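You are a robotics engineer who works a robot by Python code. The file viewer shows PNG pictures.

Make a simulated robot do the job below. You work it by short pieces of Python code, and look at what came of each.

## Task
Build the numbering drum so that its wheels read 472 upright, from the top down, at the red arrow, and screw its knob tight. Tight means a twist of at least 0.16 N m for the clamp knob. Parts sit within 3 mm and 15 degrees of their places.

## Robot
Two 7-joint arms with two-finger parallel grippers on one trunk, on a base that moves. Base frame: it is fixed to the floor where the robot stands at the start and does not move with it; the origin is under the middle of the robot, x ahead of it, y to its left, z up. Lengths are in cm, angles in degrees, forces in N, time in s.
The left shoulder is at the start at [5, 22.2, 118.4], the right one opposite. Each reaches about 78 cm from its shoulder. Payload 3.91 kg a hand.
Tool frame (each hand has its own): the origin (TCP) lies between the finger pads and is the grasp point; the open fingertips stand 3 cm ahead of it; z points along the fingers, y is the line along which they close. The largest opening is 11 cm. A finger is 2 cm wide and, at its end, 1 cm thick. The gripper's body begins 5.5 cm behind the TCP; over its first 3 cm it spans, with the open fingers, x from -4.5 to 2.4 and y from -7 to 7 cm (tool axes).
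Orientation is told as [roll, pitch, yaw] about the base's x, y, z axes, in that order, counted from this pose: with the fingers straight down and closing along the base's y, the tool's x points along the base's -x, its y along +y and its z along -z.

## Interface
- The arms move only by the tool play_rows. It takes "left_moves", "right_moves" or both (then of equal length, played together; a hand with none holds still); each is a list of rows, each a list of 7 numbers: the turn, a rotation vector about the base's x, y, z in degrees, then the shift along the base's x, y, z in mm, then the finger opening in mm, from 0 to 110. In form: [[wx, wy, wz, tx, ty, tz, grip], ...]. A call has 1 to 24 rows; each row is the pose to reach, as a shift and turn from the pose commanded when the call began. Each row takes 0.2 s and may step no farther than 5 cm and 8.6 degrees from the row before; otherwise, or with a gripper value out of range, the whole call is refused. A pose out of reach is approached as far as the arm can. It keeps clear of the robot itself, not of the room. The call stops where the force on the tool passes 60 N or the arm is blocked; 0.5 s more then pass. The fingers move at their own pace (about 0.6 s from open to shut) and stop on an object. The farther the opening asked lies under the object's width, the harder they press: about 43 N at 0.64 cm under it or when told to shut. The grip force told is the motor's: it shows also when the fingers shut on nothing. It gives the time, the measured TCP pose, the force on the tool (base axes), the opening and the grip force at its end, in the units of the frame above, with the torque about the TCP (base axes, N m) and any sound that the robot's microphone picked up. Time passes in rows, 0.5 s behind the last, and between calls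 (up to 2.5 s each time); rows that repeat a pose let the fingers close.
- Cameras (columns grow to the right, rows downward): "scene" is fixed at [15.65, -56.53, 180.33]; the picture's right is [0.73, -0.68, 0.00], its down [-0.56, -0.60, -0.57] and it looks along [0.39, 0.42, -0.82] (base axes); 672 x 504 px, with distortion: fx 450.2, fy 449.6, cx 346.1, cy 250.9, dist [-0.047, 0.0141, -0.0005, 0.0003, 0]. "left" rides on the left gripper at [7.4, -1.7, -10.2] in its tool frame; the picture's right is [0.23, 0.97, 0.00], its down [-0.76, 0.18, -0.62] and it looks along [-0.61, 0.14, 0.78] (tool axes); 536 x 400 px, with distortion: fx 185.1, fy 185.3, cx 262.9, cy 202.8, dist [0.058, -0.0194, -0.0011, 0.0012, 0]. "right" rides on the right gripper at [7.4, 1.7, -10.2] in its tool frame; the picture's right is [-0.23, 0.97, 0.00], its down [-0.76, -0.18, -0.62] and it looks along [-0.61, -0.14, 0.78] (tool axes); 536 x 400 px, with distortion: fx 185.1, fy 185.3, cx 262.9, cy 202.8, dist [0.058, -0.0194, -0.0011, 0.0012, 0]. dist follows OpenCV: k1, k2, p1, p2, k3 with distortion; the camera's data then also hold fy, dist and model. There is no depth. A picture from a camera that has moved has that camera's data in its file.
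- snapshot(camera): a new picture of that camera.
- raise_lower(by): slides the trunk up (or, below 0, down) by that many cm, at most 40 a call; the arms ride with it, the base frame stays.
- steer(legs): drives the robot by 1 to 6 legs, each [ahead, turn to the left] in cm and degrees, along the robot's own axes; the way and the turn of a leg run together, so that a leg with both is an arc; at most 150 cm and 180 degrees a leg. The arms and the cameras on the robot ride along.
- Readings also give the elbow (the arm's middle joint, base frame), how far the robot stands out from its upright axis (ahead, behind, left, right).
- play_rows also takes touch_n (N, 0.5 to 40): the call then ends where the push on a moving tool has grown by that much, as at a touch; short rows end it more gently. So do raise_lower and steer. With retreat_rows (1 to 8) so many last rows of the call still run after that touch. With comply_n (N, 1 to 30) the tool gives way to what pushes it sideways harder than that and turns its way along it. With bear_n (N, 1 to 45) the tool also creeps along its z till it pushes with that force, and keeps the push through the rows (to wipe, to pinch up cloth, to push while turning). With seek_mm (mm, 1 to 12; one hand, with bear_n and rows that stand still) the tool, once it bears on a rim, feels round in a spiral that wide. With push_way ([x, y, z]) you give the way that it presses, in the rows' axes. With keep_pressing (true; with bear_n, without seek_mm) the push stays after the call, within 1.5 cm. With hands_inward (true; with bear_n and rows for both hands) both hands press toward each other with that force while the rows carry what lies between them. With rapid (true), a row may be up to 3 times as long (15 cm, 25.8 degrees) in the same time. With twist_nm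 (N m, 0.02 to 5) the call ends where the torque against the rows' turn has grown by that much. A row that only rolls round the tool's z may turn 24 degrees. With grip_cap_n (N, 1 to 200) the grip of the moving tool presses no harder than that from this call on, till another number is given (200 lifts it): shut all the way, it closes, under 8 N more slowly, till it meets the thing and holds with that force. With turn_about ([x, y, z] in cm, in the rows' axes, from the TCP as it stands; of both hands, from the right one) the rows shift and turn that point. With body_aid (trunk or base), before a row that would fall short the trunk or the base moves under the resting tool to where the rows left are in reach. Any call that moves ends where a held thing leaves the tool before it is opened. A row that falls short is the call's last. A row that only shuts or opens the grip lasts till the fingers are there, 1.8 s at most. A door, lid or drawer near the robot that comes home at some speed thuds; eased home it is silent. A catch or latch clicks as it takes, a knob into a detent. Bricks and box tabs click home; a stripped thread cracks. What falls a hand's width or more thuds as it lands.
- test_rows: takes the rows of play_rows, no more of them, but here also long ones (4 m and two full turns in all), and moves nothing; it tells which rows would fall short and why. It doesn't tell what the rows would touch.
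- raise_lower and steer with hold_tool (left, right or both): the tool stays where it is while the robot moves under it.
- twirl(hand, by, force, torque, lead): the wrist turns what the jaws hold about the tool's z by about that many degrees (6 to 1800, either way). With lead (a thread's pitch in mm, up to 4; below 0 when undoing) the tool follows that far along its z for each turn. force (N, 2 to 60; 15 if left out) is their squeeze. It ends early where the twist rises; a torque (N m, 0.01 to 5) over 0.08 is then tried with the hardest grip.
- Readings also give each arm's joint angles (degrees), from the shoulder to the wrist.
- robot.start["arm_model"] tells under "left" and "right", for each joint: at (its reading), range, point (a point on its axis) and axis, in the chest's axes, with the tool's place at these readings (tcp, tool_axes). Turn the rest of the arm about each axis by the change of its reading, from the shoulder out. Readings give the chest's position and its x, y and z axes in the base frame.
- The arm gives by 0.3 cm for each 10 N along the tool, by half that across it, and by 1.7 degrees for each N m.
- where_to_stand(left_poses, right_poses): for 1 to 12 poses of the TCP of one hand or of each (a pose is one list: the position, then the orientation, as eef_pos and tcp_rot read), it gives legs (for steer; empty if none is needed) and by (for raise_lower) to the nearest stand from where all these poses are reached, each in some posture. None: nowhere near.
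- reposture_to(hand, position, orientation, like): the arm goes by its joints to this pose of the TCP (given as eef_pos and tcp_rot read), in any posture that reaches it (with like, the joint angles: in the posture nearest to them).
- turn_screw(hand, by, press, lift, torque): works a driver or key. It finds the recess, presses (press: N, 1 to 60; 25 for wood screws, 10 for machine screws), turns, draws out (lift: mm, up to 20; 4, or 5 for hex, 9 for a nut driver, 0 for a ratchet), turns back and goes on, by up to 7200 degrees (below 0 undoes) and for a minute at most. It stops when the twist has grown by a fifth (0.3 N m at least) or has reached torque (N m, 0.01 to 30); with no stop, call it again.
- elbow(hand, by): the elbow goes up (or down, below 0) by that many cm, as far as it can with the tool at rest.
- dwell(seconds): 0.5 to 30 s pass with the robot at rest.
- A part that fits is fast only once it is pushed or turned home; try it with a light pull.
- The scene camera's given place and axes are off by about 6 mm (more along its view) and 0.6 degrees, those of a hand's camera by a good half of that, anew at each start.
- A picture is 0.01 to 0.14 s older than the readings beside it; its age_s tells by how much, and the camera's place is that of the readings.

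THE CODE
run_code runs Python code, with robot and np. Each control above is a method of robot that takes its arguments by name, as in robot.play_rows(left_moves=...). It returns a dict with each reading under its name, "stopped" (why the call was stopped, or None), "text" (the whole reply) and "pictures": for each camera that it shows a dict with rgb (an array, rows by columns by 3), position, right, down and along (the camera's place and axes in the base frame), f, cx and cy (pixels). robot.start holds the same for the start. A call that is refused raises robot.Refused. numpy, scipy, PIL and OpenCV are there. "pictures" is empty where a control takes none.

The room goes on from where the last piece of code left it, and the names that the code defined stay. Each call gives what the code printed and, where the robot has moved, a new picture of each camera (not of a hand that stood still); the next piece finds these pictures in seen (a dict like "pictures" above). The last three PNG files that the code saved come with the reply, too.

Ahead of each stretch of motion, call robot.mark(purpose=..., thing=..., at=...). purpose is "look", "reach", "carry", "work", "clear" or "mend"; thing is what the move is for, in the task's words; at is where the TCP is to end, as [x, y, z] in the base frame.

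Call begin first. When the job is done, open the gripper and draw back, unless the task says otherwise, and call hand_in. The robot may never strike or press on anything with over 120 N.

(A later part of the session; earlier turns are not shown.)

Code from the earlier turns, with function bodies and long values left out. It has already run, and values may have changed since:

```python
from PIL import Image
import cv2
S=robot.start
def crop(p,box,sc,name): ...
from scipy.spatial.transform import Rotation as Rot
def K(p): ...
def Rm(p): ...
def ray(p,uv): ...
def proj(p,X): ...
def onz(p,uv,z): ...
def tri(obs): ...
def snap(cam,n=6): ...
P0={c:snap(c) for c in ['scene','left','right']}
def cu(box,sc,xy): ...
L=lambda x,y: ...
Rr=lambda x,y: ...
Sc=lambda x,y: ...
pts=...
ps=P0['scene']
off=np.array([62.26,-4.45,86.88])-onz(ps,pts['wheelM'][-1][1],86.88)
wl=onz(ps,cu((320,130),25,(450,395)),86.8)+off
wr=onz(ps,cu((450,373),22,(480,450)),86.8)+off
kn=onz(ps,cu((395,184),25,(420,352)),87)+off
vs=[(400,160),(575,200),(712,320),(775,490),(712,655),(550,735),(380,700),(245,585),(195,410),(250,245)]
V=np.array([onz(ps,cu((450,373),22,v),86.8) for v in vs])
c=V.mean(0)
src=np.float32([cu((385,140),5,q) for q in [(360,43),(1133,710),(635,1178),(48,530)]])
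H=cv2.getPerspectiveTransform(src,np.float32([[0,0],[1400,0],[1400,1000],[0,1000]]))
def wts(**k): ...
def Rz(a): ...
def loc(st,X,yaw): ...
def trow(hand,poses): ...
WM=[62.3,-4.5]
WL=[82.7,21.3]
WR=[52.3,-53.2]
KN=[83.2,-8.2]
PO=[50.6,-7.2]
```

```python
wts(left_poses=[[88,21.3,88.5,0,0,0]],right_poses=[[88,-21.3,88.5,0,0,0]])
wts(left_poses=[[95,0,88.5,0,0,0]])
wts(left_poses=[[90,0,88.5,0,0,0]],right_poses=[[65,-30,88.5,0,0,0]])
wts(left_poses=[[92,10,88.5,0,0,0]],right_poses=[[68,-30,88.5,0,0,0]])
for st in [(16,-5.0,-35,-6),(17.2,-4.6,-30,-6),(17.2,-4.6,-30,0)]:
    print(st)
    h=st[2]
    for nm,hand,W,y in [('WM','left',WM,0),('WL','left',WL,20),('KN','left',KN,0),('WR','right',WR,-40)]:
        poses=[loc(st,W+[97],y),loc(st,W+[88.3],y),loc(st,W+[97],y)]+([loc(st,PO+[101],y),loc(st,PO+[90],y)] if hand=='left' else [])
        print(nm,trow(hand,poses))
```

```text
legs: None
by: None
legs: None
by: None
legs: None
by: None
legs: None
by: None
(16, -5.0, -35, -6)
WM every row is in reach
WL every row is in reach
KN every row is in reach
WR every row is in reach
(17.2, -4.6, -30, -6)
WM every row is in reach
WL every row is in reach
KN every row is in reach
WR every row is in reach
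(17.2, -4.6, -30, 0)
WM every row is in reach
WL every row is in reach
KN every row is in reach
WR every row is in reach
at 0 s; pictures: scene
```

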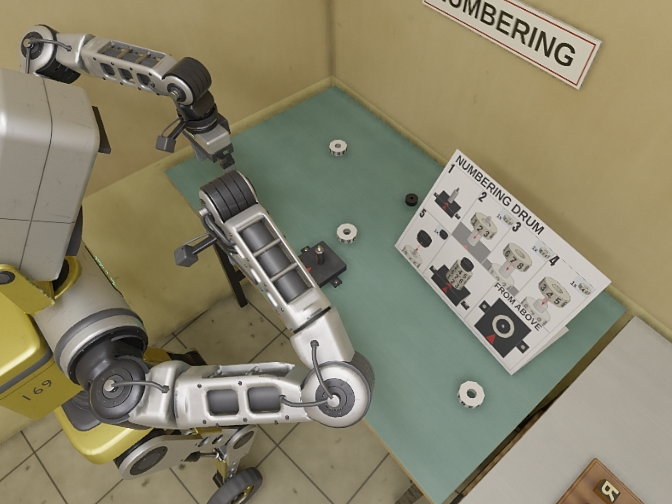

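```python
robot.mark(purpose='reach',thing='wheels and knob on the table',at=[54,-18,117.6])
last=robot.steer(legs=[[17,-33]]); print(last['text'])
P1={c:snap(c) for c in ['scene','left','right']}; S1=last
```

```text
clock: 2.3
left_eef_pos: [54.17, -18.0, 117.56]
left_tcp_rot: [-0.1, -0.1, -32.6]
left_wrist_force: [-0.1, -0.5, -0.2]
left_moment: [0.0, 0.01, 0.01]
left_finger_gap: 11.0
left_finger_force: 0.0
left_joint angles: [131.7, 29.0, -107.5, 99.9, -54.1, 88.8, -115.0]
left_elbow: [56.42, 10.68, 135.89]
right_eef_pos: [31.74, -35.09, 117.45]
right_tcp_rot: [0.0, 0.1, -32.8]
right_wrist_force: [-0.1, -1.1, -0.4]
right_moment: [-0.01, 0.03, 0.0]
right_finger_gap: 11.01
right_finger_force: 0.0
right_joint angles: [100.4, 46.0, -60.5, 124.0, -61.0, 115.2, -93.4]
right_elbow: [14.94, -54.75, 123.37]
trunk travel left (down, up): [-42.6, 5.6]
robot x, y, heading: [16.12, -4.62, -32.7]
stands out: [43.8, 29.3, 41.5, 49.4]
chest position: [16.1, -4.86, 118.52]
chest axes: [[0.8402, -0.5423, -0.0002], [0.5423, 0.8402, 0.0], [0.0002, -0.0001, 1.0]]
at 2 s; pictures: scene, right, left
```

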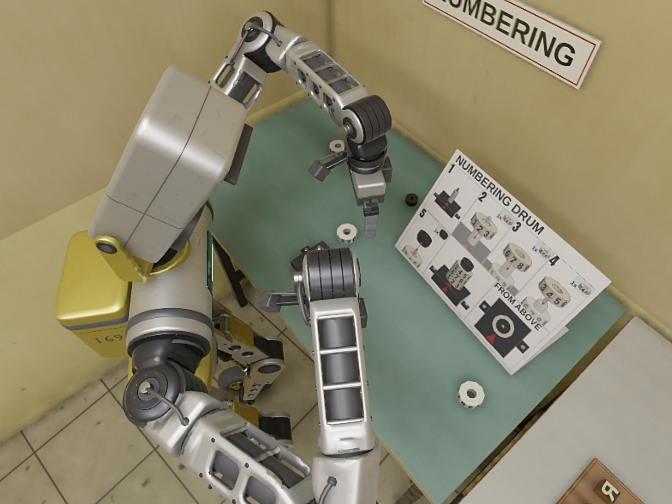

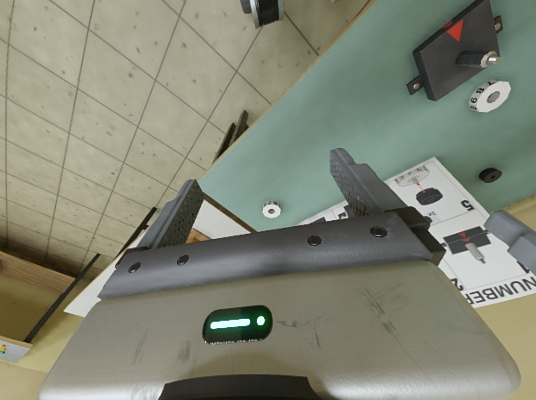

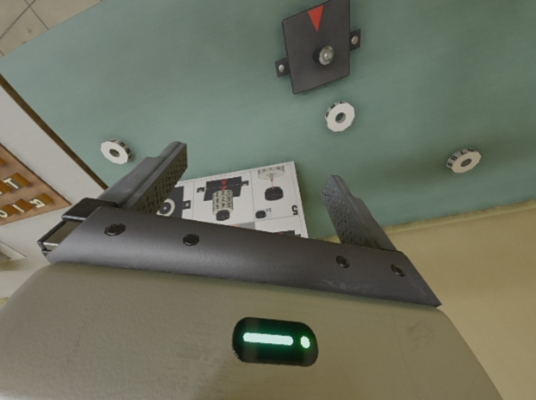

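```python
crop(P1['left'],(265,0,375,140),9,'a.png')
crop(P1['right'],(400,0,520,120),9,'b.png')
def tile(items,sz,sc,name,rot=False,cols=2):
    n=len(items); W=int(sz*sc); im=Image.new('RGB',(W*cols,W*((n+cols-1)//cols)))
    for i,(p,c) in enumerate(items):
        x0,y0=int(c[0]-sz//2),int(c[1]-sz//2)
        t=Image.fromarray(p['rgb']).crop((x0,y0,x0+sz,y0+sz)).resize((W,W),Image.LANCZOS)
        if rot:t=t.rotate(180)
        im.paste(t,(W*(i%cols),W*(i//cols)))
    im.save(name)
tile([(P1['left'],(115,152)),(P1['left'],(463,160)),(P1['right'],(272,210)),(P1['right'],(490,96)),(P1['right'],(490,175)),(P1['left'],(340,116))],50,10,'c.png',True,3)
```

```text
at 2 s; pictures: a.png, b.png, c.png
```

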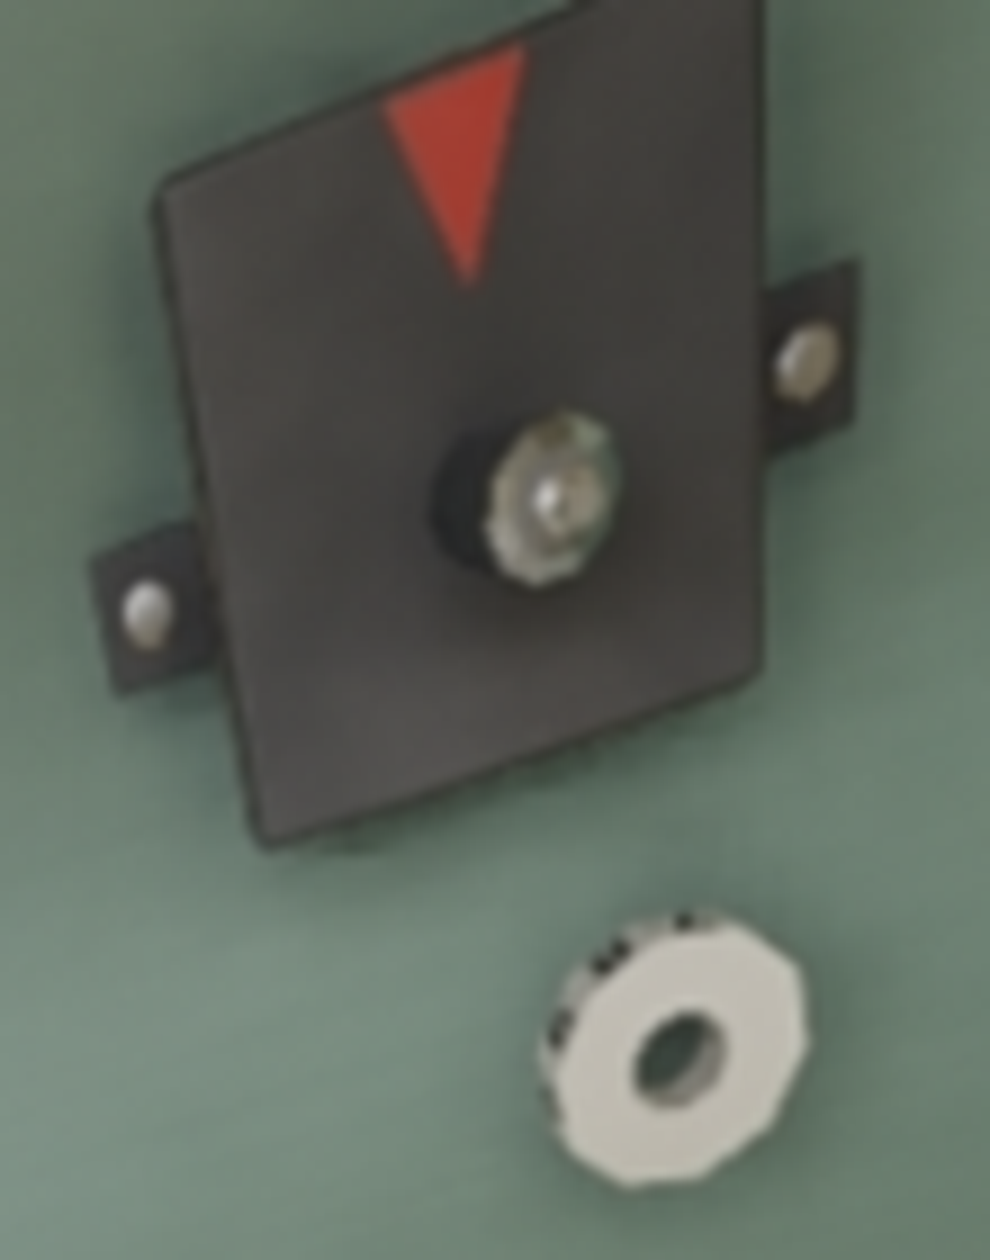

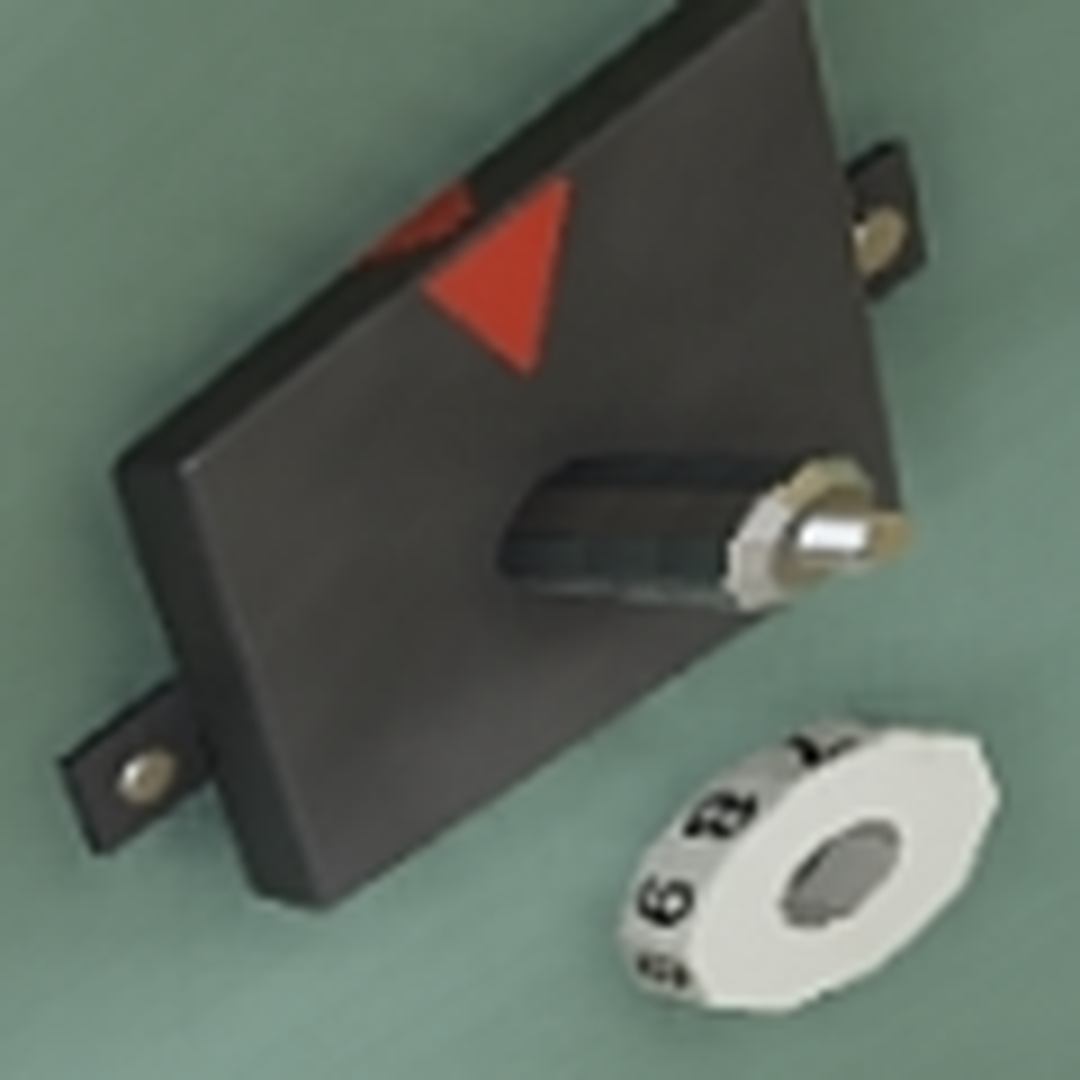

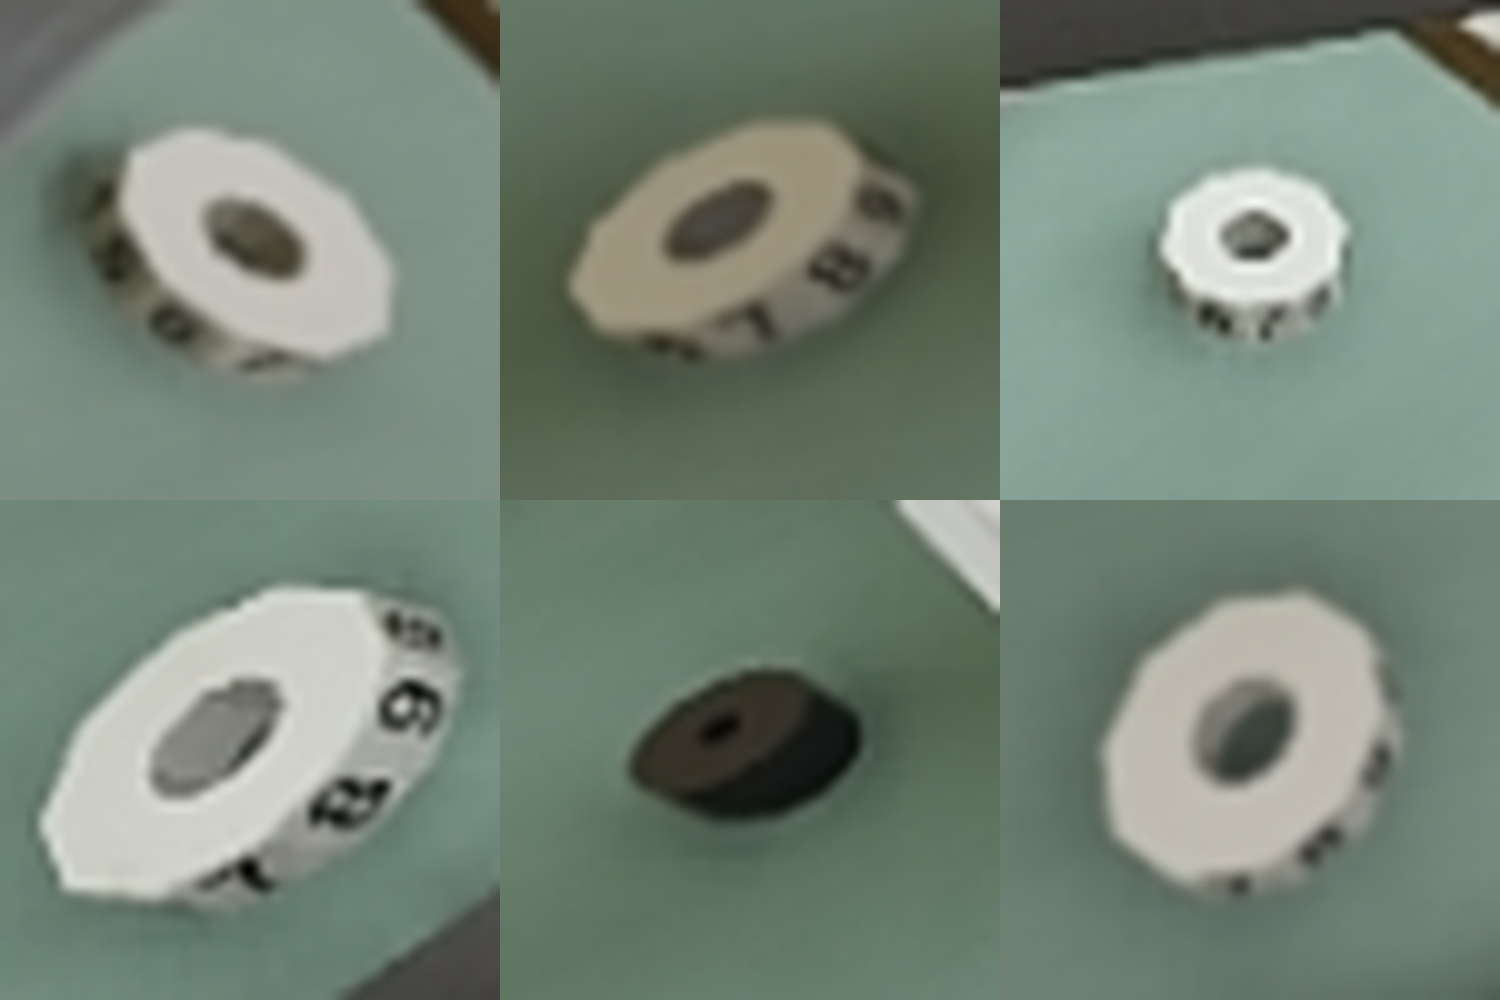

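```python
from scipy.optimize import least_squares
from scipy.ndimage import map_coordinates, gaussian_filter
for D in (P0,P1):
    for c in D: D[c]['cam']=c
T0=np.diag([-1.,1,-1])
def toolR(rot): return Rot.from_euler('xyz',rot,degrees=True).as_matrix()@T0
MOUNT={}
for c in ('left','right'):
    ms=[]
    for D,s in ((P0,S),(P1,S1)):
        R=toolR(s[c+'_tcp_rot']); ms.append((R.T@(D[c]['position']-np.array(s[c+'_eef_pos'])),Rm(D[c])@R))
        with np.printoptions(precision=4): print(c,ms[-1][0],ms[-1][1].ravel())
    MOUNT[c]=(np.mean([m[0] for m in ms],0),Rot.from_matrix(np.mean([m[1] for m in ms],0)).as_matrix())
def intool(p):
    q=dict(p); t,R=MOUNT[p['cam']]; q.update(position=t,right=R[0],down=R[1],along=R[2]); return q
def corr(p,V=None):
    d=(V or VAR)['cam_'+p['cam']]
    R=Rm(p); q=dict(p); q['position']=np.array(p['position'])+R.T@d[3:6]
    R2=Rot.from_rotvec(np.radians(d[:3])).as_matrix()@R
    q.update(right=R2[0],down=R2[1],along=R2[2]); return q
def fproj(p,X):
    c=(np.atleast_2d(X)-p['position'])@Rm(p).T; x=c[:,0]/c[:,2];y=c[:,1]/c[:,2];r2=x*x+y*y
    k1,k2,p1,p2,k3=p['dist']; k=1+k1*r2+k2*r2*r2
    return np.stack([p['f']*(x*k+2*p1*x*y+p2*(r2+2*x*x))+p['cx'],p['fy']*(y*k+p1*(r2+2*y*y)+2*p2*x*y)+p['cy']],1)
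L1=lambda x,y:(P1['left'],cu((265,0),9,(x,y)))
R1=lambda x,y:(P1['right'],cu((400,0),9,(x,y)))
def T(p,c,x,y,sz=50,sc=10): return (p,cu((int(c[0]-sz//2),int(c[1]-sz//2)),sc,(sz*sc-x,sz*sc-y)))
PT={k:list(v) for k,v in pts.items() if k!='posttop'}
PT['wheelM']+=[L1(679,1058),R1(842,873)]
PT['arrowtip']+=[L1(470,295),R1(530,381)]
PT['arrowR']+=[L1(381,102),R1(422,288)]
PT['arrowL']+=[L1(527,40),R1(575,172)]
PT['screwR']+=[L1(148,613),R1(146,775)]
PT['screwL']+=[L1(807,362),R1(878,240)]
PT['c_nearR']+=[L1(155,188),R1(180,465)]
PT['c_farR']+=[L1(262,855),R1(322,913)]
PT['c_farL']+=[L1(765,678)]
PT['studtop']+=[L1(578,497),R1(892,535)]
PT['wheelR']=[(ps,cu((450,373),22,(480,450))),T(P1['left'],(115,152),255,238),T(P1['right'],(272,210),254,235)]
PT['wheelL']=[(ps,cu((320,130),25,(450,395))),T(P1['left'],(463,160),218,222)]
PT['knob']=[(ps,cu((395,184),25,(420,352))),T(P1['right'],(490,175),220,228)]
VAR={'cam_'+c:np.zeros(6) for c in ('left','right','scene')}
for k,v in PT.items(): VAR[k]=tri(v)[0]
def prior(V):
    return np.concatenate([V['cam_left']/[.35,.35,.35,.3,.3,.3],V['cam_right']/[.35,.35,.35,.3,.3,.3],V['cam_scene']/[.6,.6,.6,.6,.6,1.2]])
def r_pts(V):
    return np.concatenate([(fproj(corr(p,V),V[k])[0]-uv)/.4 for k,v in PT.items() for p,uv in v])
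def solve(keys,funs,loss='soft_l1',verbose=True,nfev=30):
    idx=np.cumsum([0]+[len(VAR[k]) for k in keys])
    def un(x):
        V=dict(VAR)
        for i,k in enumerate(keys): V[k]=x[idx[i]:idx[i+1]]
        return V
    f=lambda x:np.concatenate([g(un(x)) for g in funs])
    s=least_squares(f,np.concatenate([VAR[k] for k in keys]),loss=loss,max_nfev=nfev,x_scale='jac')
    VAR.update(un(s.x)); sd=np.sqrt(np.diag(np.linalg.pinv(s.jac.T@s.jac)))
    if verbose:
        print('rms',[round(float(np.sqrt(np.mean(g(VAR)**2))),2) for g in funs])
        for i,k in enumerate(keys): print(k,VAR[k],'+-',sd[idx[i]:idx[i+1]])
solve(list(VAR),[prior,r_pts])
def overlay(p,polys,box,sc,name,rot=False,dots=None):
    im=np.array(Image.fromarray(p['rgb']).crop(box).resize((int((box[2]-box[0])*sc),int((box[3]-box[1])*sc)),Image.LANCZOS))
    for X in polys:
        uv=((fproj(p,np.array(X,float))+.5-box[:2])*sc-.5)
        if len(uv)==1: cv2.circle(im,tuple(int(round(a)) for a in uv[0]),3,(255,0,255),-1)
        else: cv2.polylines(im,[np.round(uv*16).astype(np.int32)],True,(255,0,255),1,cv2.LINE_AA,4)
    if dots is not None:
        for u in (np.array(dots)+.5-box[:2])*sc: cv2.circle(im,(int(u[0]),int(u[1])),1,(0,0,255),-1)
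    im=Image.fromarray(im); (im.rotate(180) if rot else im).save(name)
def fing(g): return [[[x,s*g/2,z] for x,z in ((1,3),(-1,3),(-1,-2),(1,-2))] for s in (1,-1)]
overlay(corr(intool(P1['left'])),fing(11),(80,120,420,290),4.5,'a.png')
overlay(corr(intool(P1['right'])),fing(11),(100,120,440,290),4.5,'b.png')
```

```text
left [  7.4725  -1.76   -10.0431] [ 0.2289  0.9735  0.0003 -0.7619  0.1792 -0.6226 -0.606   0.1422  0.7827]
left [  7.3444  -1.7583 -10.0898] [ 0.2262  0.9741 -0.0011 -0.7631  0.1767 -0.6217 -0.6054  0.1415  0.7833]
right [  7.4677   1.61   -10.147 ] [-0.2265  0.974  -0.0014 -0.7611 -0.178  -0.6238 -0.608  -0.1402  0.7815]
right [  7.5231   1.6589 -10.2369] [-0.2283  0.9736 -0.0012 -0.761  -0.1792 -0.6237 -0.6075 -0.1415  0.7817]
rms [0.65, 0.52]
cam_left [ 0.2   0.3  -0.33  0.08 -0.08  0.09] +- [0.31 0.27 0.22 0.24 0.25 0.28]
cam_right [-0.08  0.12  0.14  0.15 -0.05 -0.43] +- [0.22 0.26 0.23 0.19 0.22 0.27]
cam_scene [ 0.34  0.68  0.22 -0.4   0.34 -0.44] +- [0.29 0.36 0.26 0.65 0.52 0.65]
wheelM [62.03 -4.45 87.08] +- [0.48 0.31 0.42]
arrowtip [48.07 -6.97 87.61] +- [0.37 0.25 0.42]
screwR [ 50.39 -13.3   85.99] +- [0.39 0.24 0.44]
screwL [51.1  -1.04 86.11] +- [0.41 0.3  0.43]
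c_nearR [ 44.92 -11.64  87.38] +- [0.34 0.22 0.43]
c_farR [ 54.86 -12.23  87.4 ] +- [0.42 0.25 0.42]
c_farL [55.4  -2.55 87.43] +- [0.43 0.3  0.43]
arrowR [45.24 -7.98 87.68] +- [0.35 0.24 0.42]
arrowL [45.4  -5.65 87.67] +- [0.35 0.25 0.42]
studtop [50.7  -7.14 94.15] +- [0.37 0.26 0.39]
wheelR [ 52.53 -53.12  87.17] +- [0.4  0.33 0.49]
wheelL [80.92 19.79 88.57] +- [1.87 1.97 2.27]
knob [82.51 -8.36 87.53] +- [0.79 0.44 0.62]
at 2 s; pictures: a.png, b.png
```

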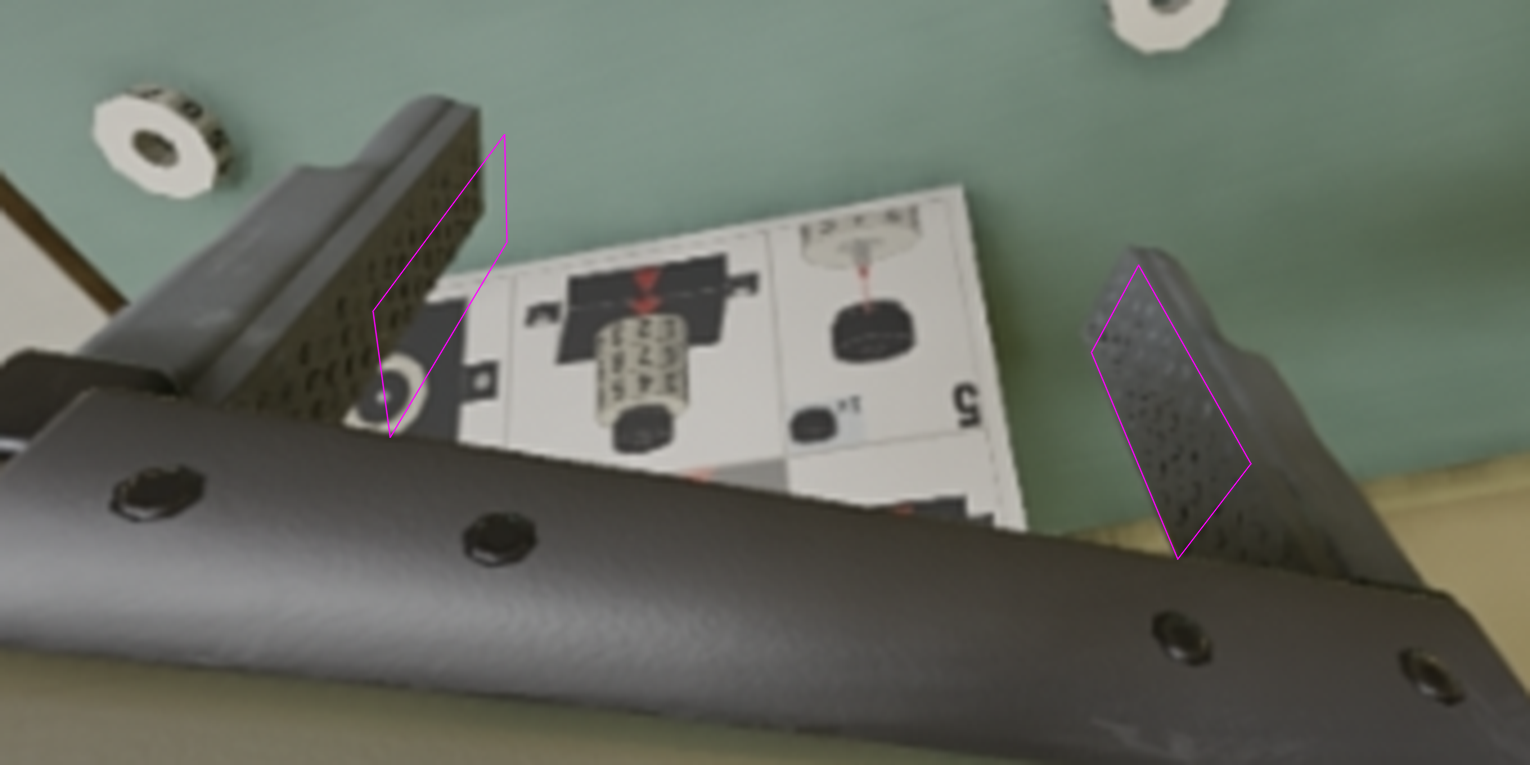

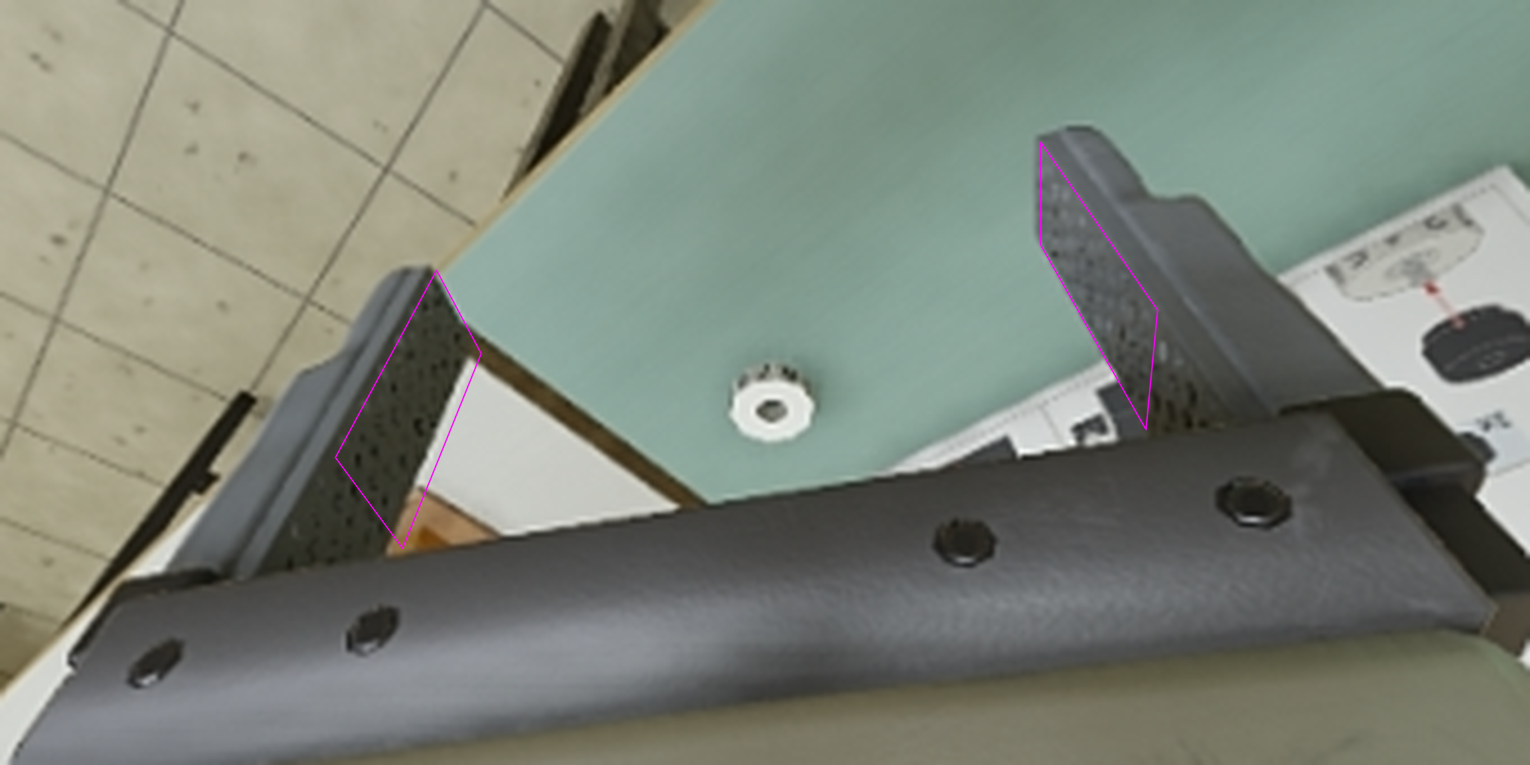

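```python
print(S['pictures']['left']['position'],P0['left']['position'],S['pictures']['right']['position'],P0['right']['position'])
r=robot.snapshot(camera='left'); print(r.keys()); print(r['pictures']['left']['position'],P1['left']['position'])
gl=lambda x,y:cu((80,120),4.5,(x,y)); gr=lambda x,y:cu((100,120),4.5,(x,y))
# (cam, sx, y, uv)
FC=[('left',1,-5.5,gl(481,106)),('left',-1,-5.5,gl(485,212)),('left',1,5.5,gl(1131,247)),('left',-1,5.5,gl(1081,330)),
    ('right',1,-5.5,gr(432,266)),('right',-1,-5.5,gr(474,348)),('right',1,5.5,gr(1037,136)),('right',-1,5.5,gr(1036,238))]
GS=[('left',-1,3,gl(158,493)),('left',-1,2,gl(500,539)),('left',1,2,gl(1182,638)),('left',1,3,gl(1431,676)),
    ('right',-1,3,gr(156,662)),('right',-1,2,gr(373,629)),('right',1,2,gr(965,542)),('right',1,3,gr(1254,503))]
VAR['fg']=np.array([1.,3,0]); VAR['gs']=np.array([2.2,-6.5,2.5,4.8])
def r_grip(V):
    q={c:corr(intool(P1[c]),V) for c in ('left','right')}; w,zt,dy=V['fg']; g=V['gs']
    o=[(V['fg']-[1,3,0])/[.05,.05,.04]]
    for c,sx,y,uv in FC: o.append((fproj(q[c],np.array([sx*w,y+np.sign(y)*dy,zt]))[0]-uv)/.5)
    for c,s,i,uv in GS: o.append((fproj(q[c],np.array([g[0],s*g[i],g[1]]))[0]-uv)/.5)
    return np.concatenate(o)
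def r_lev(V):
    return np.array([V['wheelM'][2]-V['wheelR'][2],V['wheelM'][2]-V['wheelL'][2],V['c_nearR'][2]-V['c_farR'][2],V['c_nearR'][2]-V['c_farL'][2],V['arrowR'][2]-V['arrowL'][2],V['arrowR'][2]-V['arrowtip'][2]])/.02
solve(list(VAR),[prior,r_pts,r_grip,r_lev],nfev=100)
overlay(corr(intool(P1['left'])),fing(11),(80,120,420,290),4.5,'a.png')
overlay(corr(intool(P1['right'])),fing(11),(100,120,440,290),4.5,'b.png')
```

```text
[ 31.87   7.73 127.62] [ 31.87   7.73 127.62] [ 22.18 -15.29 127.69] [ 22.18 -15.29 127.69]
dict_keys(['stopped', 'text', 'taken', 'pictures'])
[ 47.03 -15.5  127.64] [ 47.03 -15.5  127.64]
rms [0.76, 0.52, 0.73, 0.04]
cam_left [ 0.11  0.35 -0.29  0.36  0.29  0.33] +- [0.17 0.11 0.07 0.03 0.05 0.12]
cam_right [-0.02  0.1   0.07  0.24  0.05 -0.37] +- [0.11 0.09 0.09 0.03 0.05 0.12]
cam_scene [ 0.23  0.57  0.19 -0.3   0.33 -1.12] +- [0.22 0.29 0.17 0.56 0.43 0.36]
wheelM [62.6  -4.26 86.75] +- [0.15 0.1  0.19]
arrowtip [48.5  -6.8  87.33] +- [0.11 0.07 0.16]
screwR [ 50.85 -13.19  85.65] +- [0.11 0.07 0.19]
screwL [51.57 -0.82 85.77] +- [0.13 0.09 0.19]
c_nearR [ 45.33 -11.51  87.07] +- [0.1  0.06 0.17]
c_farR [ 55.37 -12.1   87.07] +- [0.12 0.07 0.17]
c_farL [55.93 -2.32 87.07] +- [0.13 0.09 0.17]
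arrowR [45.66 -7.81 87.33] +- [0.1  0.06 0.16]
arrowL [45.82 -5.46 87.33] +- [0.11 0.06 0.16]
studtop [51.17 -6.96 93.86] +- [0.11 0.09 0.2 ]
wheelR [ 53.01 -53.44  86.75] +- [0.12 0.16 0.19]
wheelL [82.86 21.55 86.75] +- [0.26 0.22 0.19]
knob [83.43 -8.16 87.13] +- [0.45 0.23 0.42]
fg [0.97 3.   0.01] +- [0.02 0.05 0.04]
gs [ 2.32 -6.27  2.49  4.53] +- [0.08 0.1  0.04 0.07]
at 2 s; pictures: a.png, b.png
```

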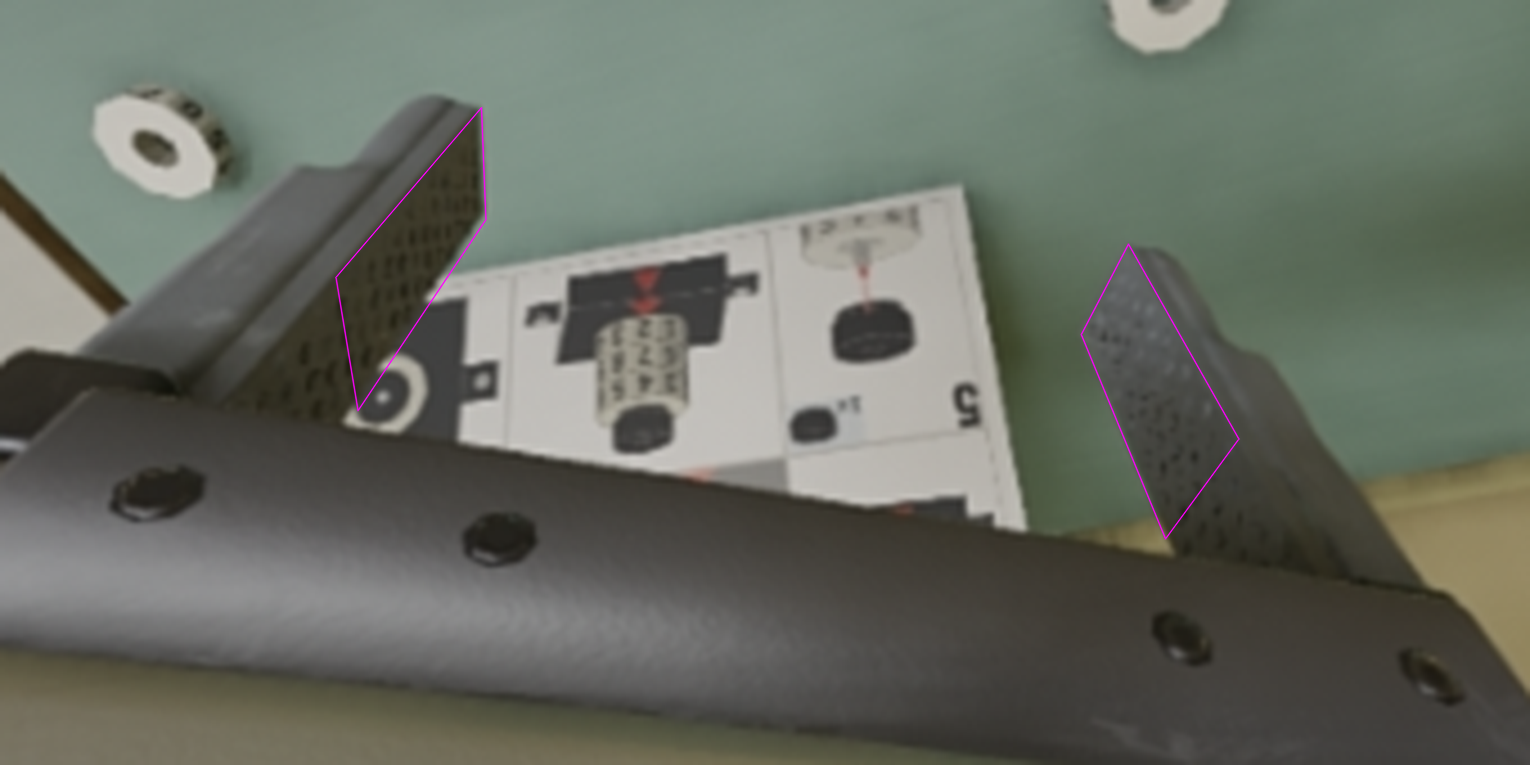

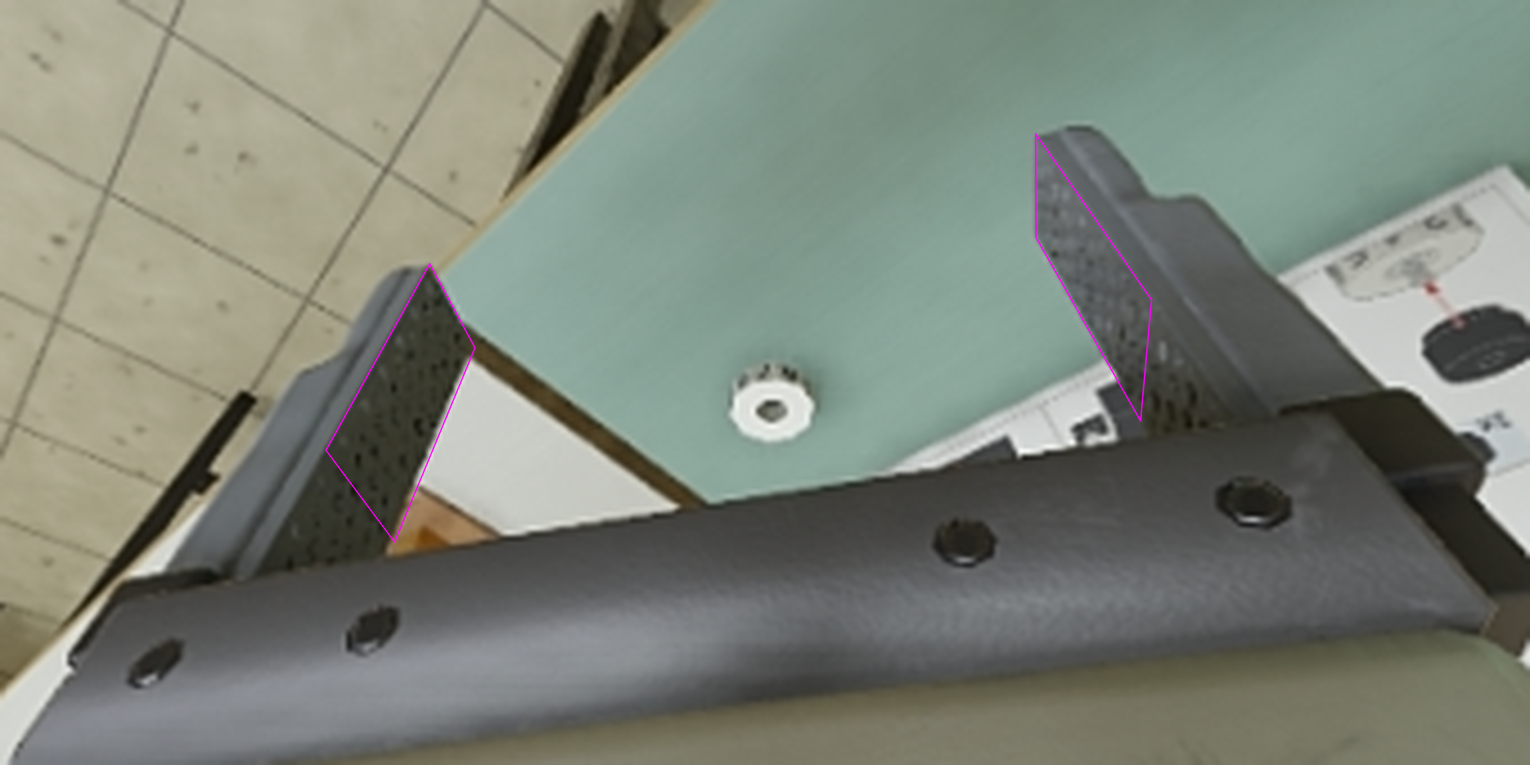

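```python
def poly(c,R,ph,n=10):
    a=np.radians(ph+180/n+np.arange(n)*360/n); return np.array(c)+np.stack([R*np.cos(a),R*np.sin(a),0*a],1)
def gray(p): return p['rgb'].astype(float)@[.6,.2,.2]
def edges(p,q,X,sign=-1,w=1.8,ts=(.25,.5,.75),img=None,th=6,skip=()):
    g=gray(p) if img is None else img; out=[]; cc=fproj(q,X.mean(0))[0]; s=np.arange(-w,w+.01,.1)
    for i in range(len(X)):
        if i in skip: continue
        A,B=X[i-1],X[i]
        for t in ts:
            u,u2=fproj(q,np.array([A+(B-A)*t,A+(B-A)*(t+.01)])); d=(u2-u)/np.linalg.norm(u2-u); n=np.array([d[1],-d[0]])
            if n@(u-cc)<0:n=-n
            if not(3<u[0]<g.shape[1]-4 and 3<u[1]<g.shape[0]-4): continue
            f=lambda s:np.mean([map_coordinates(g[max(int(u[1])-12,0):int(u[1])+13,max(int(u[0])-12,0):int(u[0])+13],[u[1]-max(int(u[1])-12,0)+s*n[1]+e*d[1],u[0]-max(int(u[0])-12,0)+s*n[0]+e*d[0]],order=3,mode='nearest') for e in (-.5,0,.5)],0)
            gr_=(f(s+.5)-f(s-.5)); gr_=np.abs(gr_) if sign==0 else gr_*sign; k=np.argmax(gr_)
            if 0<k<len(s)-1 and gr_[k]>th: out.append((i,t,*(u+s[k]*n),*n))
    return np.array(out)
def eres(q,X,E):
    i=E[:,0].astype(int); P=X[i-1]+(X[i]-X[i-1])*E[:,1:2]
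    return ((fproj(q,P)-E[:,2:4])*E[:,4:6]).sum(1)
def fitwheel(p,c,R=2.7,ph=None,q=None,skip=(),n=10,sign=-1,w0=2):
    q=q or corr(p); best=None
    for ph0 in ([ph] if ph is not None else np.arange(0,360/n,6)):
        x=np.array([c[0],c[1],R,ph0],float)
        for it in range(4):
            E=edges(p,q,poly([x[0],x[1],c[2]],x[2],x[3],n),w=w0 if it==0 else 1.5,skip=skip,sign=sign)
            s=least_squares(lambda x:eres(q,poly([x[0],x[1],c[2]],x[2],x[3],n),E),x,loss='soft_l1',f_scale=.2); x=s.x
        sc=np.mean(np.abs(s.fun))
        if best is None or sc<best[0]: best=(sc,x,E)
    return best
for k in ('wheelM','wheelL','wheelR'):
    for p,uv in PT[k]:
        sc,x,E=fitwheel(p,VAR[k]); print(k,p['cam'],round(sc,2),x,round(x[3]%36,1),len(E))
def unroll(p,c,R,ph,H=1.8,q=None,px=60):
    q=q or corr(p); X=poly(c,R,ph); out=[]
    for i in range(10):
        A,B=X[i-1],X[i]; az=ph+36*i; n=np.array([np.cos(np.radians(az)),np.sin(np.radians(az)),0]); v=q['position']-(A+B)/2
        W=int(1.67*px); Hh=int((H+.4)*px)
        t,z=np.meshgrid((np.arange(W)+.5)/W,.2-np.arange(Hh)/px)
        P=A+(B-A)*t[...,None]+z[...,None]*[0,0,1]; uv=fproj(q,P.reshape(-1,3)).reshape(Hh,W,2).astype(np.float32)
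        im=cv2.remap(p['rgb'],uv[...,0],uv[...,1],cv2.INTER_CUBIC)
        if n@v/np.linalg.norm(v)<.1: im[:]=0
        im=np.vstack([np.zeros((22,W,3),np.uint8),im]); cv2.putText(im,'%d'%round(az%360),(25,17),0,.6,(255,255,0),1); out.append(im)
    return np.hstack(out)
```

```text
wheelM left 0.09 [62.64 -4.25  2.78 20.51] 20.5 30
wheelM right 0.11 [62.61 -4.23  2.76 20.96] 21.0 30
wheelM scene 0.09 [62.66 -4.32  2.76 23.33] 23.3 30
wheelM left 0.09 [62.67 -4.28  2.75 21.69] 21.7 30
wheelM right 0.26 [62.63 -4.31  2.76 23.01] 23.0 29
wheelL scene 0.09 [82.84 21.55  2.77 16.13] 16.1 30
wheelL left 0.12 [82.81 21.5   2.77 16.48] 16.5 30
wheelR scene 0.1 [ 52.97 -53.42   2.74  37.26] 1.3 30
wheelR left 0.1 [ 53.02 -53.4    2.76  37.25] 1.3 30
wheelR right 0.1 [ 52.95 -53.44   2.78   2.  ] 2.0 30
at 2 s; pictures: none, as the robot has not moved
```

```python
PH={'wheelM':22.,'wheelL':16.3,'wheelR':1.4}
rows=[]
for k in ('wheelM','wheelL','wheelR'):
    for p,uv in PT[k]: rows.append(unroll(p,VAR[k],2.74,PH[k]))
Image.fromarray(np.vstack(rows)).save('a.png')
d=VAR['c_farR']-VAR['c_nearR'];print(np.degrees(np.arctan2(d[1],d[0])));d=VAR['c_farL']-VAR['c_farR'];print(np.degrees(np.arctan2(d[1],d[0]))-90)
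```

```text
-3.347526717144681
-3.2794905052391385
at 2 s; pictures: a.png
```

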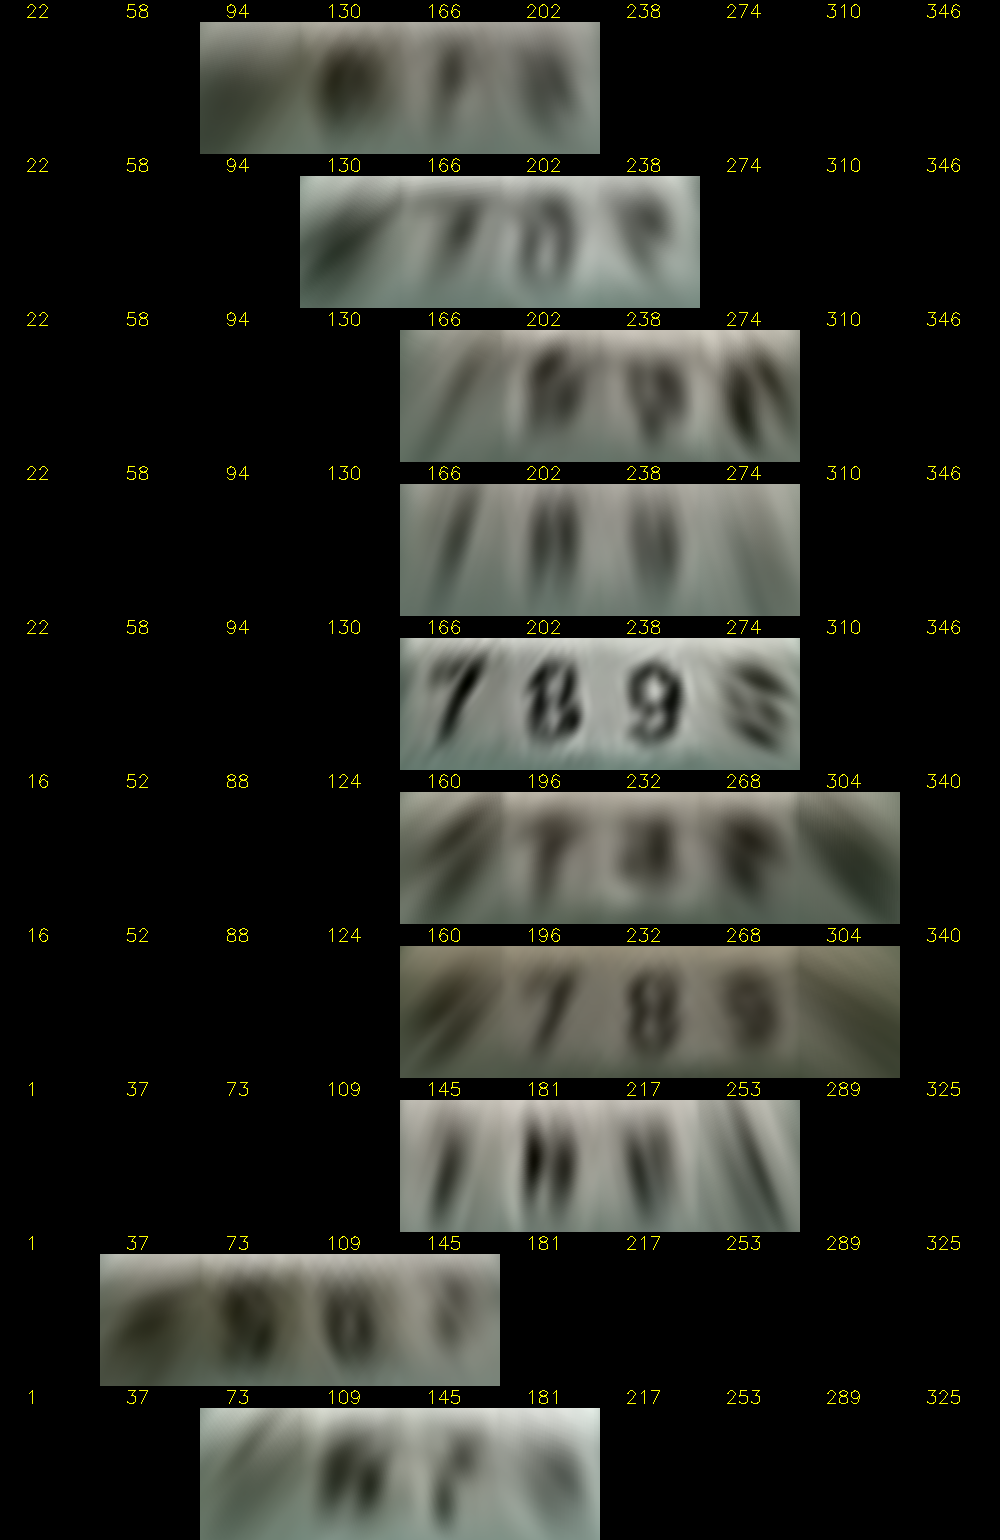

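```python
from scipy.ndimage import gaussian_filter1d
def plan(hand,wps,grip,n=None,vmax=4.2,wmax=8.0,rnd=1.5,tilt=(0,0),g0=None):
    # wps: [x,y,z,yaw] with yaw unwrapped from the present one
    p0=np.array(last[hand+'_eef_pos']); r0=np.array(last[hand+'_tcp_rot'])
    y0=r0[2]+360*round((YAW[hand]-r0[2])/360)
    W=np.array([[*p0,y0]]+[list(w) for w in wps],float)
    seg=np.maximum(np.linalg.norm(np.diff(W[:,:3],axis=0),axis=1)/vmax,np.abs(np.diff(W[:,3]))/wmax)+1e-6
    s=np.r_[0,np.cumsum(seg)]; ss=np.linspace(0,s[-1],600)
    D=np.stack([np.interp(ss,s,W[:,i]) for i in range(4)],1)
    if len(wps)>1 and rnd:
        E=np.vstack([2*D[0]-D[:0:-1],D,2*D[-1]-D[-2::-1]]); D=gaussian_filter1d(E,rnd/vmax/s[-1]*600,axis=0)[599:1199]
    if n is None: n=int(np.ceil(s[-1]+2))
    v=np.ones(n)
    if n>=4: v[[0,-1]]=1/3; v[[1,-2]]=2/3
    u=np.cumsum(v)/v.sum(); rows=[]
    R0=Rot.from_euler('xyz',r0,degrees=True)
    for a in u:
        q=[np.interp(a*s[-1],ss,D[:,i]) for i in range(4)]
        Rt=Rot.from_euler('xyz',[r0[0]*(1-a)+tilt[0]*a,r0[1]*(1-a)+tilt[1]*a,q[3]],degrees=True)
        w=(Rt*R0.inv()).as_rotvec(degrees=True); dy=q[3]-y0
        if abs(dy)>170 and w[2]*dy<0: w=w*(1-360/np.linalg.norm(w))
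        g=grip if g0 is None else g0+(grip-g0)*min(1,a*1.5)
        rows.append([*map(float,w),*map(float,(np.array(q[:3])-p0)*10),float(g)])
    return rows
YAW={'left':-32.6,'right':-32.8}
def show(r):
    print('stopped',r['stopped'],'t',r.get('clock'))
    for h in ('left','right'):
        print(h,r[h+'_eef_pos'],r[h+'_tcp_rot'],'F',r[h+'_wrist_force'],'M',r[h+'_moment'],'gap',r[h+'_finger_gap'],r[h+'_finger_force'],'J',r[h+'_joint angles'])
    ex={k:v for k,v in r.items() if k not in S and k!='pictures'}
    if ex: print(ex)
def play(**k):
    global last
    last=robot.play_rows(**k)
    for h in ('left','right'):
        if h+'_moves' in k:
            y=last[h+'_tcp_rot'][2]; e=YAW[h]+k[h+'_moves'][-1][2]*(1 if not last['stopped'] else .5); YAW[h]=y+360*round((e-y)/360)
    show(last); return last
def shots(*cams):
    D={}
    for c in cams:
        D[c]=snap(c); D[c]['cam']=c
        if c!='scene': D[c]['tcp']=np.array(last[c+'_eef_pos']); D[c]['rot']=np.array(last[c+'_tcp_rot'])
    return D
def test(hand,wps):
    p0=np.array(last[hand+'_eef_pos']); rows=[];y=YAW[hand]; pp=p0
    for w in wps:
        m=int(abs(w[3]-y)//100)+1
        for j in range(1,m+1): rows.append([0,0,float(y+(w[3]-y)*j/m-YAW[hand]),*map(float,(pp+(np.array(w[:3])-pp)*j/m-p0)*10),70])
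        y=w[3];pp=np.array(w[:3])
    print(robot.test_rows(**{hand+'_moves':rows})['text'])
test('left',[[62.63,-4.27,94,-32],[62.63,-4.27,88.3,-32],[62.63,-4.27,99,40],[51.15,-6.96,99,158.7],[51.15,-6.96,90.5,158.7],[51.15,-6.96,99,158.7],[82.8,21.5,95,70.3],[82.8,21.5,88.3,70.3],[51.15,-6.96,99,158.7]])
robot.mark(purpose='reach',thing='wheel for the 2',at=[62.63,-4.27,88.3])
play(left_moves=plan('left',[[62.63,-4.27,93,-32]],75,g0=110))
P2=shots('left','right','scene')
```

```text
every row is in reach
stopped None t 4.6
left [62.75, -4.44, 93.02] [-0.2, 0.0, -32.3] F [-0.3, 0.5, -0.1] M [0.02, 0.02, -0.02] gap 7.53 0.0 J [106.3, 58.1, -122.9, 115.3, -90.1, 69.1, -124.8]
right [31.72, -35.11, 117.46] [0.0, 0.0, -32.9] F [0.1, 0.2, -0.1] M [0.0, 0.03, 0.0] gap 11.01 0.0 J [100.4, 46.1, -60.5, 124.1, -61.0, 115.2, -93.4]
{"left joints allow a turn about the tool's z of": [40.0, -290.0]}
at 5 s; pictures: scene, left
```

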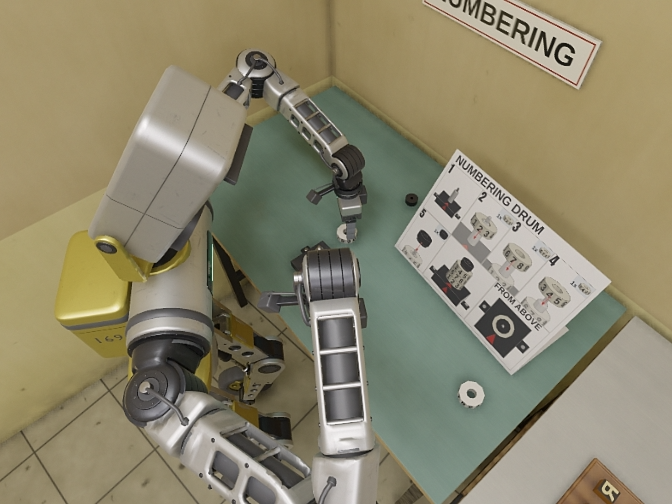

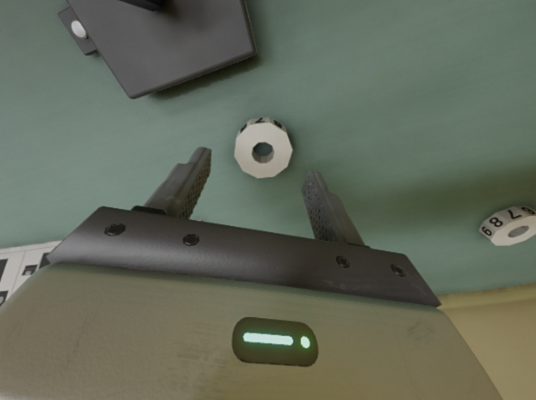

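```python
p=P2['left']; q=corr(p)
R=toolR(p['rot']); print(R.T@(p['position']-p['tcp']))
sc,x,E=fitwheel(p,VAR['wheelM'],2.75,22,w0=3); print(sc,x)
sc2,x2,E2=fitwheel(p,[x[0],x[1],86.75],.97,None,sign=1); print(sc2,x2)
sc3,x3,E3=fitwheel(p,VAR['wheelL'],2.75,16.3); print(sc3,x3)
overlay(q,[poly([*x[:2],86.75],x[2],x[3]),poly([*x[:2],84.95],x[2],x[3]),poly([*x2[:2],86.75],x2[2],x2[3])],(222,105,306,189),12,'a.png',True)
overlay(q,[[VAR[k]] for k in ('c_farR','c_farL','screwR')],(50,0,280,110),6,'b.png')
overlay(q,[poly(VAR['wheelL'],2.75,16.3),poly(VAR['wheelL']-[0,0,1.8],2.75,16.3)],(470,195,536,255),15,'c.png',True)
```

```text
[  7.44  -1.71 -10.07]
0.12029555466309826 [62.71 -4.17  2.72 22.94]
0.07628455073407985 [62.73 -4.18  1.05 21.12]
0.052941169635718946 [82.83 21.41  2.73 16.96]
at 5 s; pictures: a.png, b.png, c.png
```

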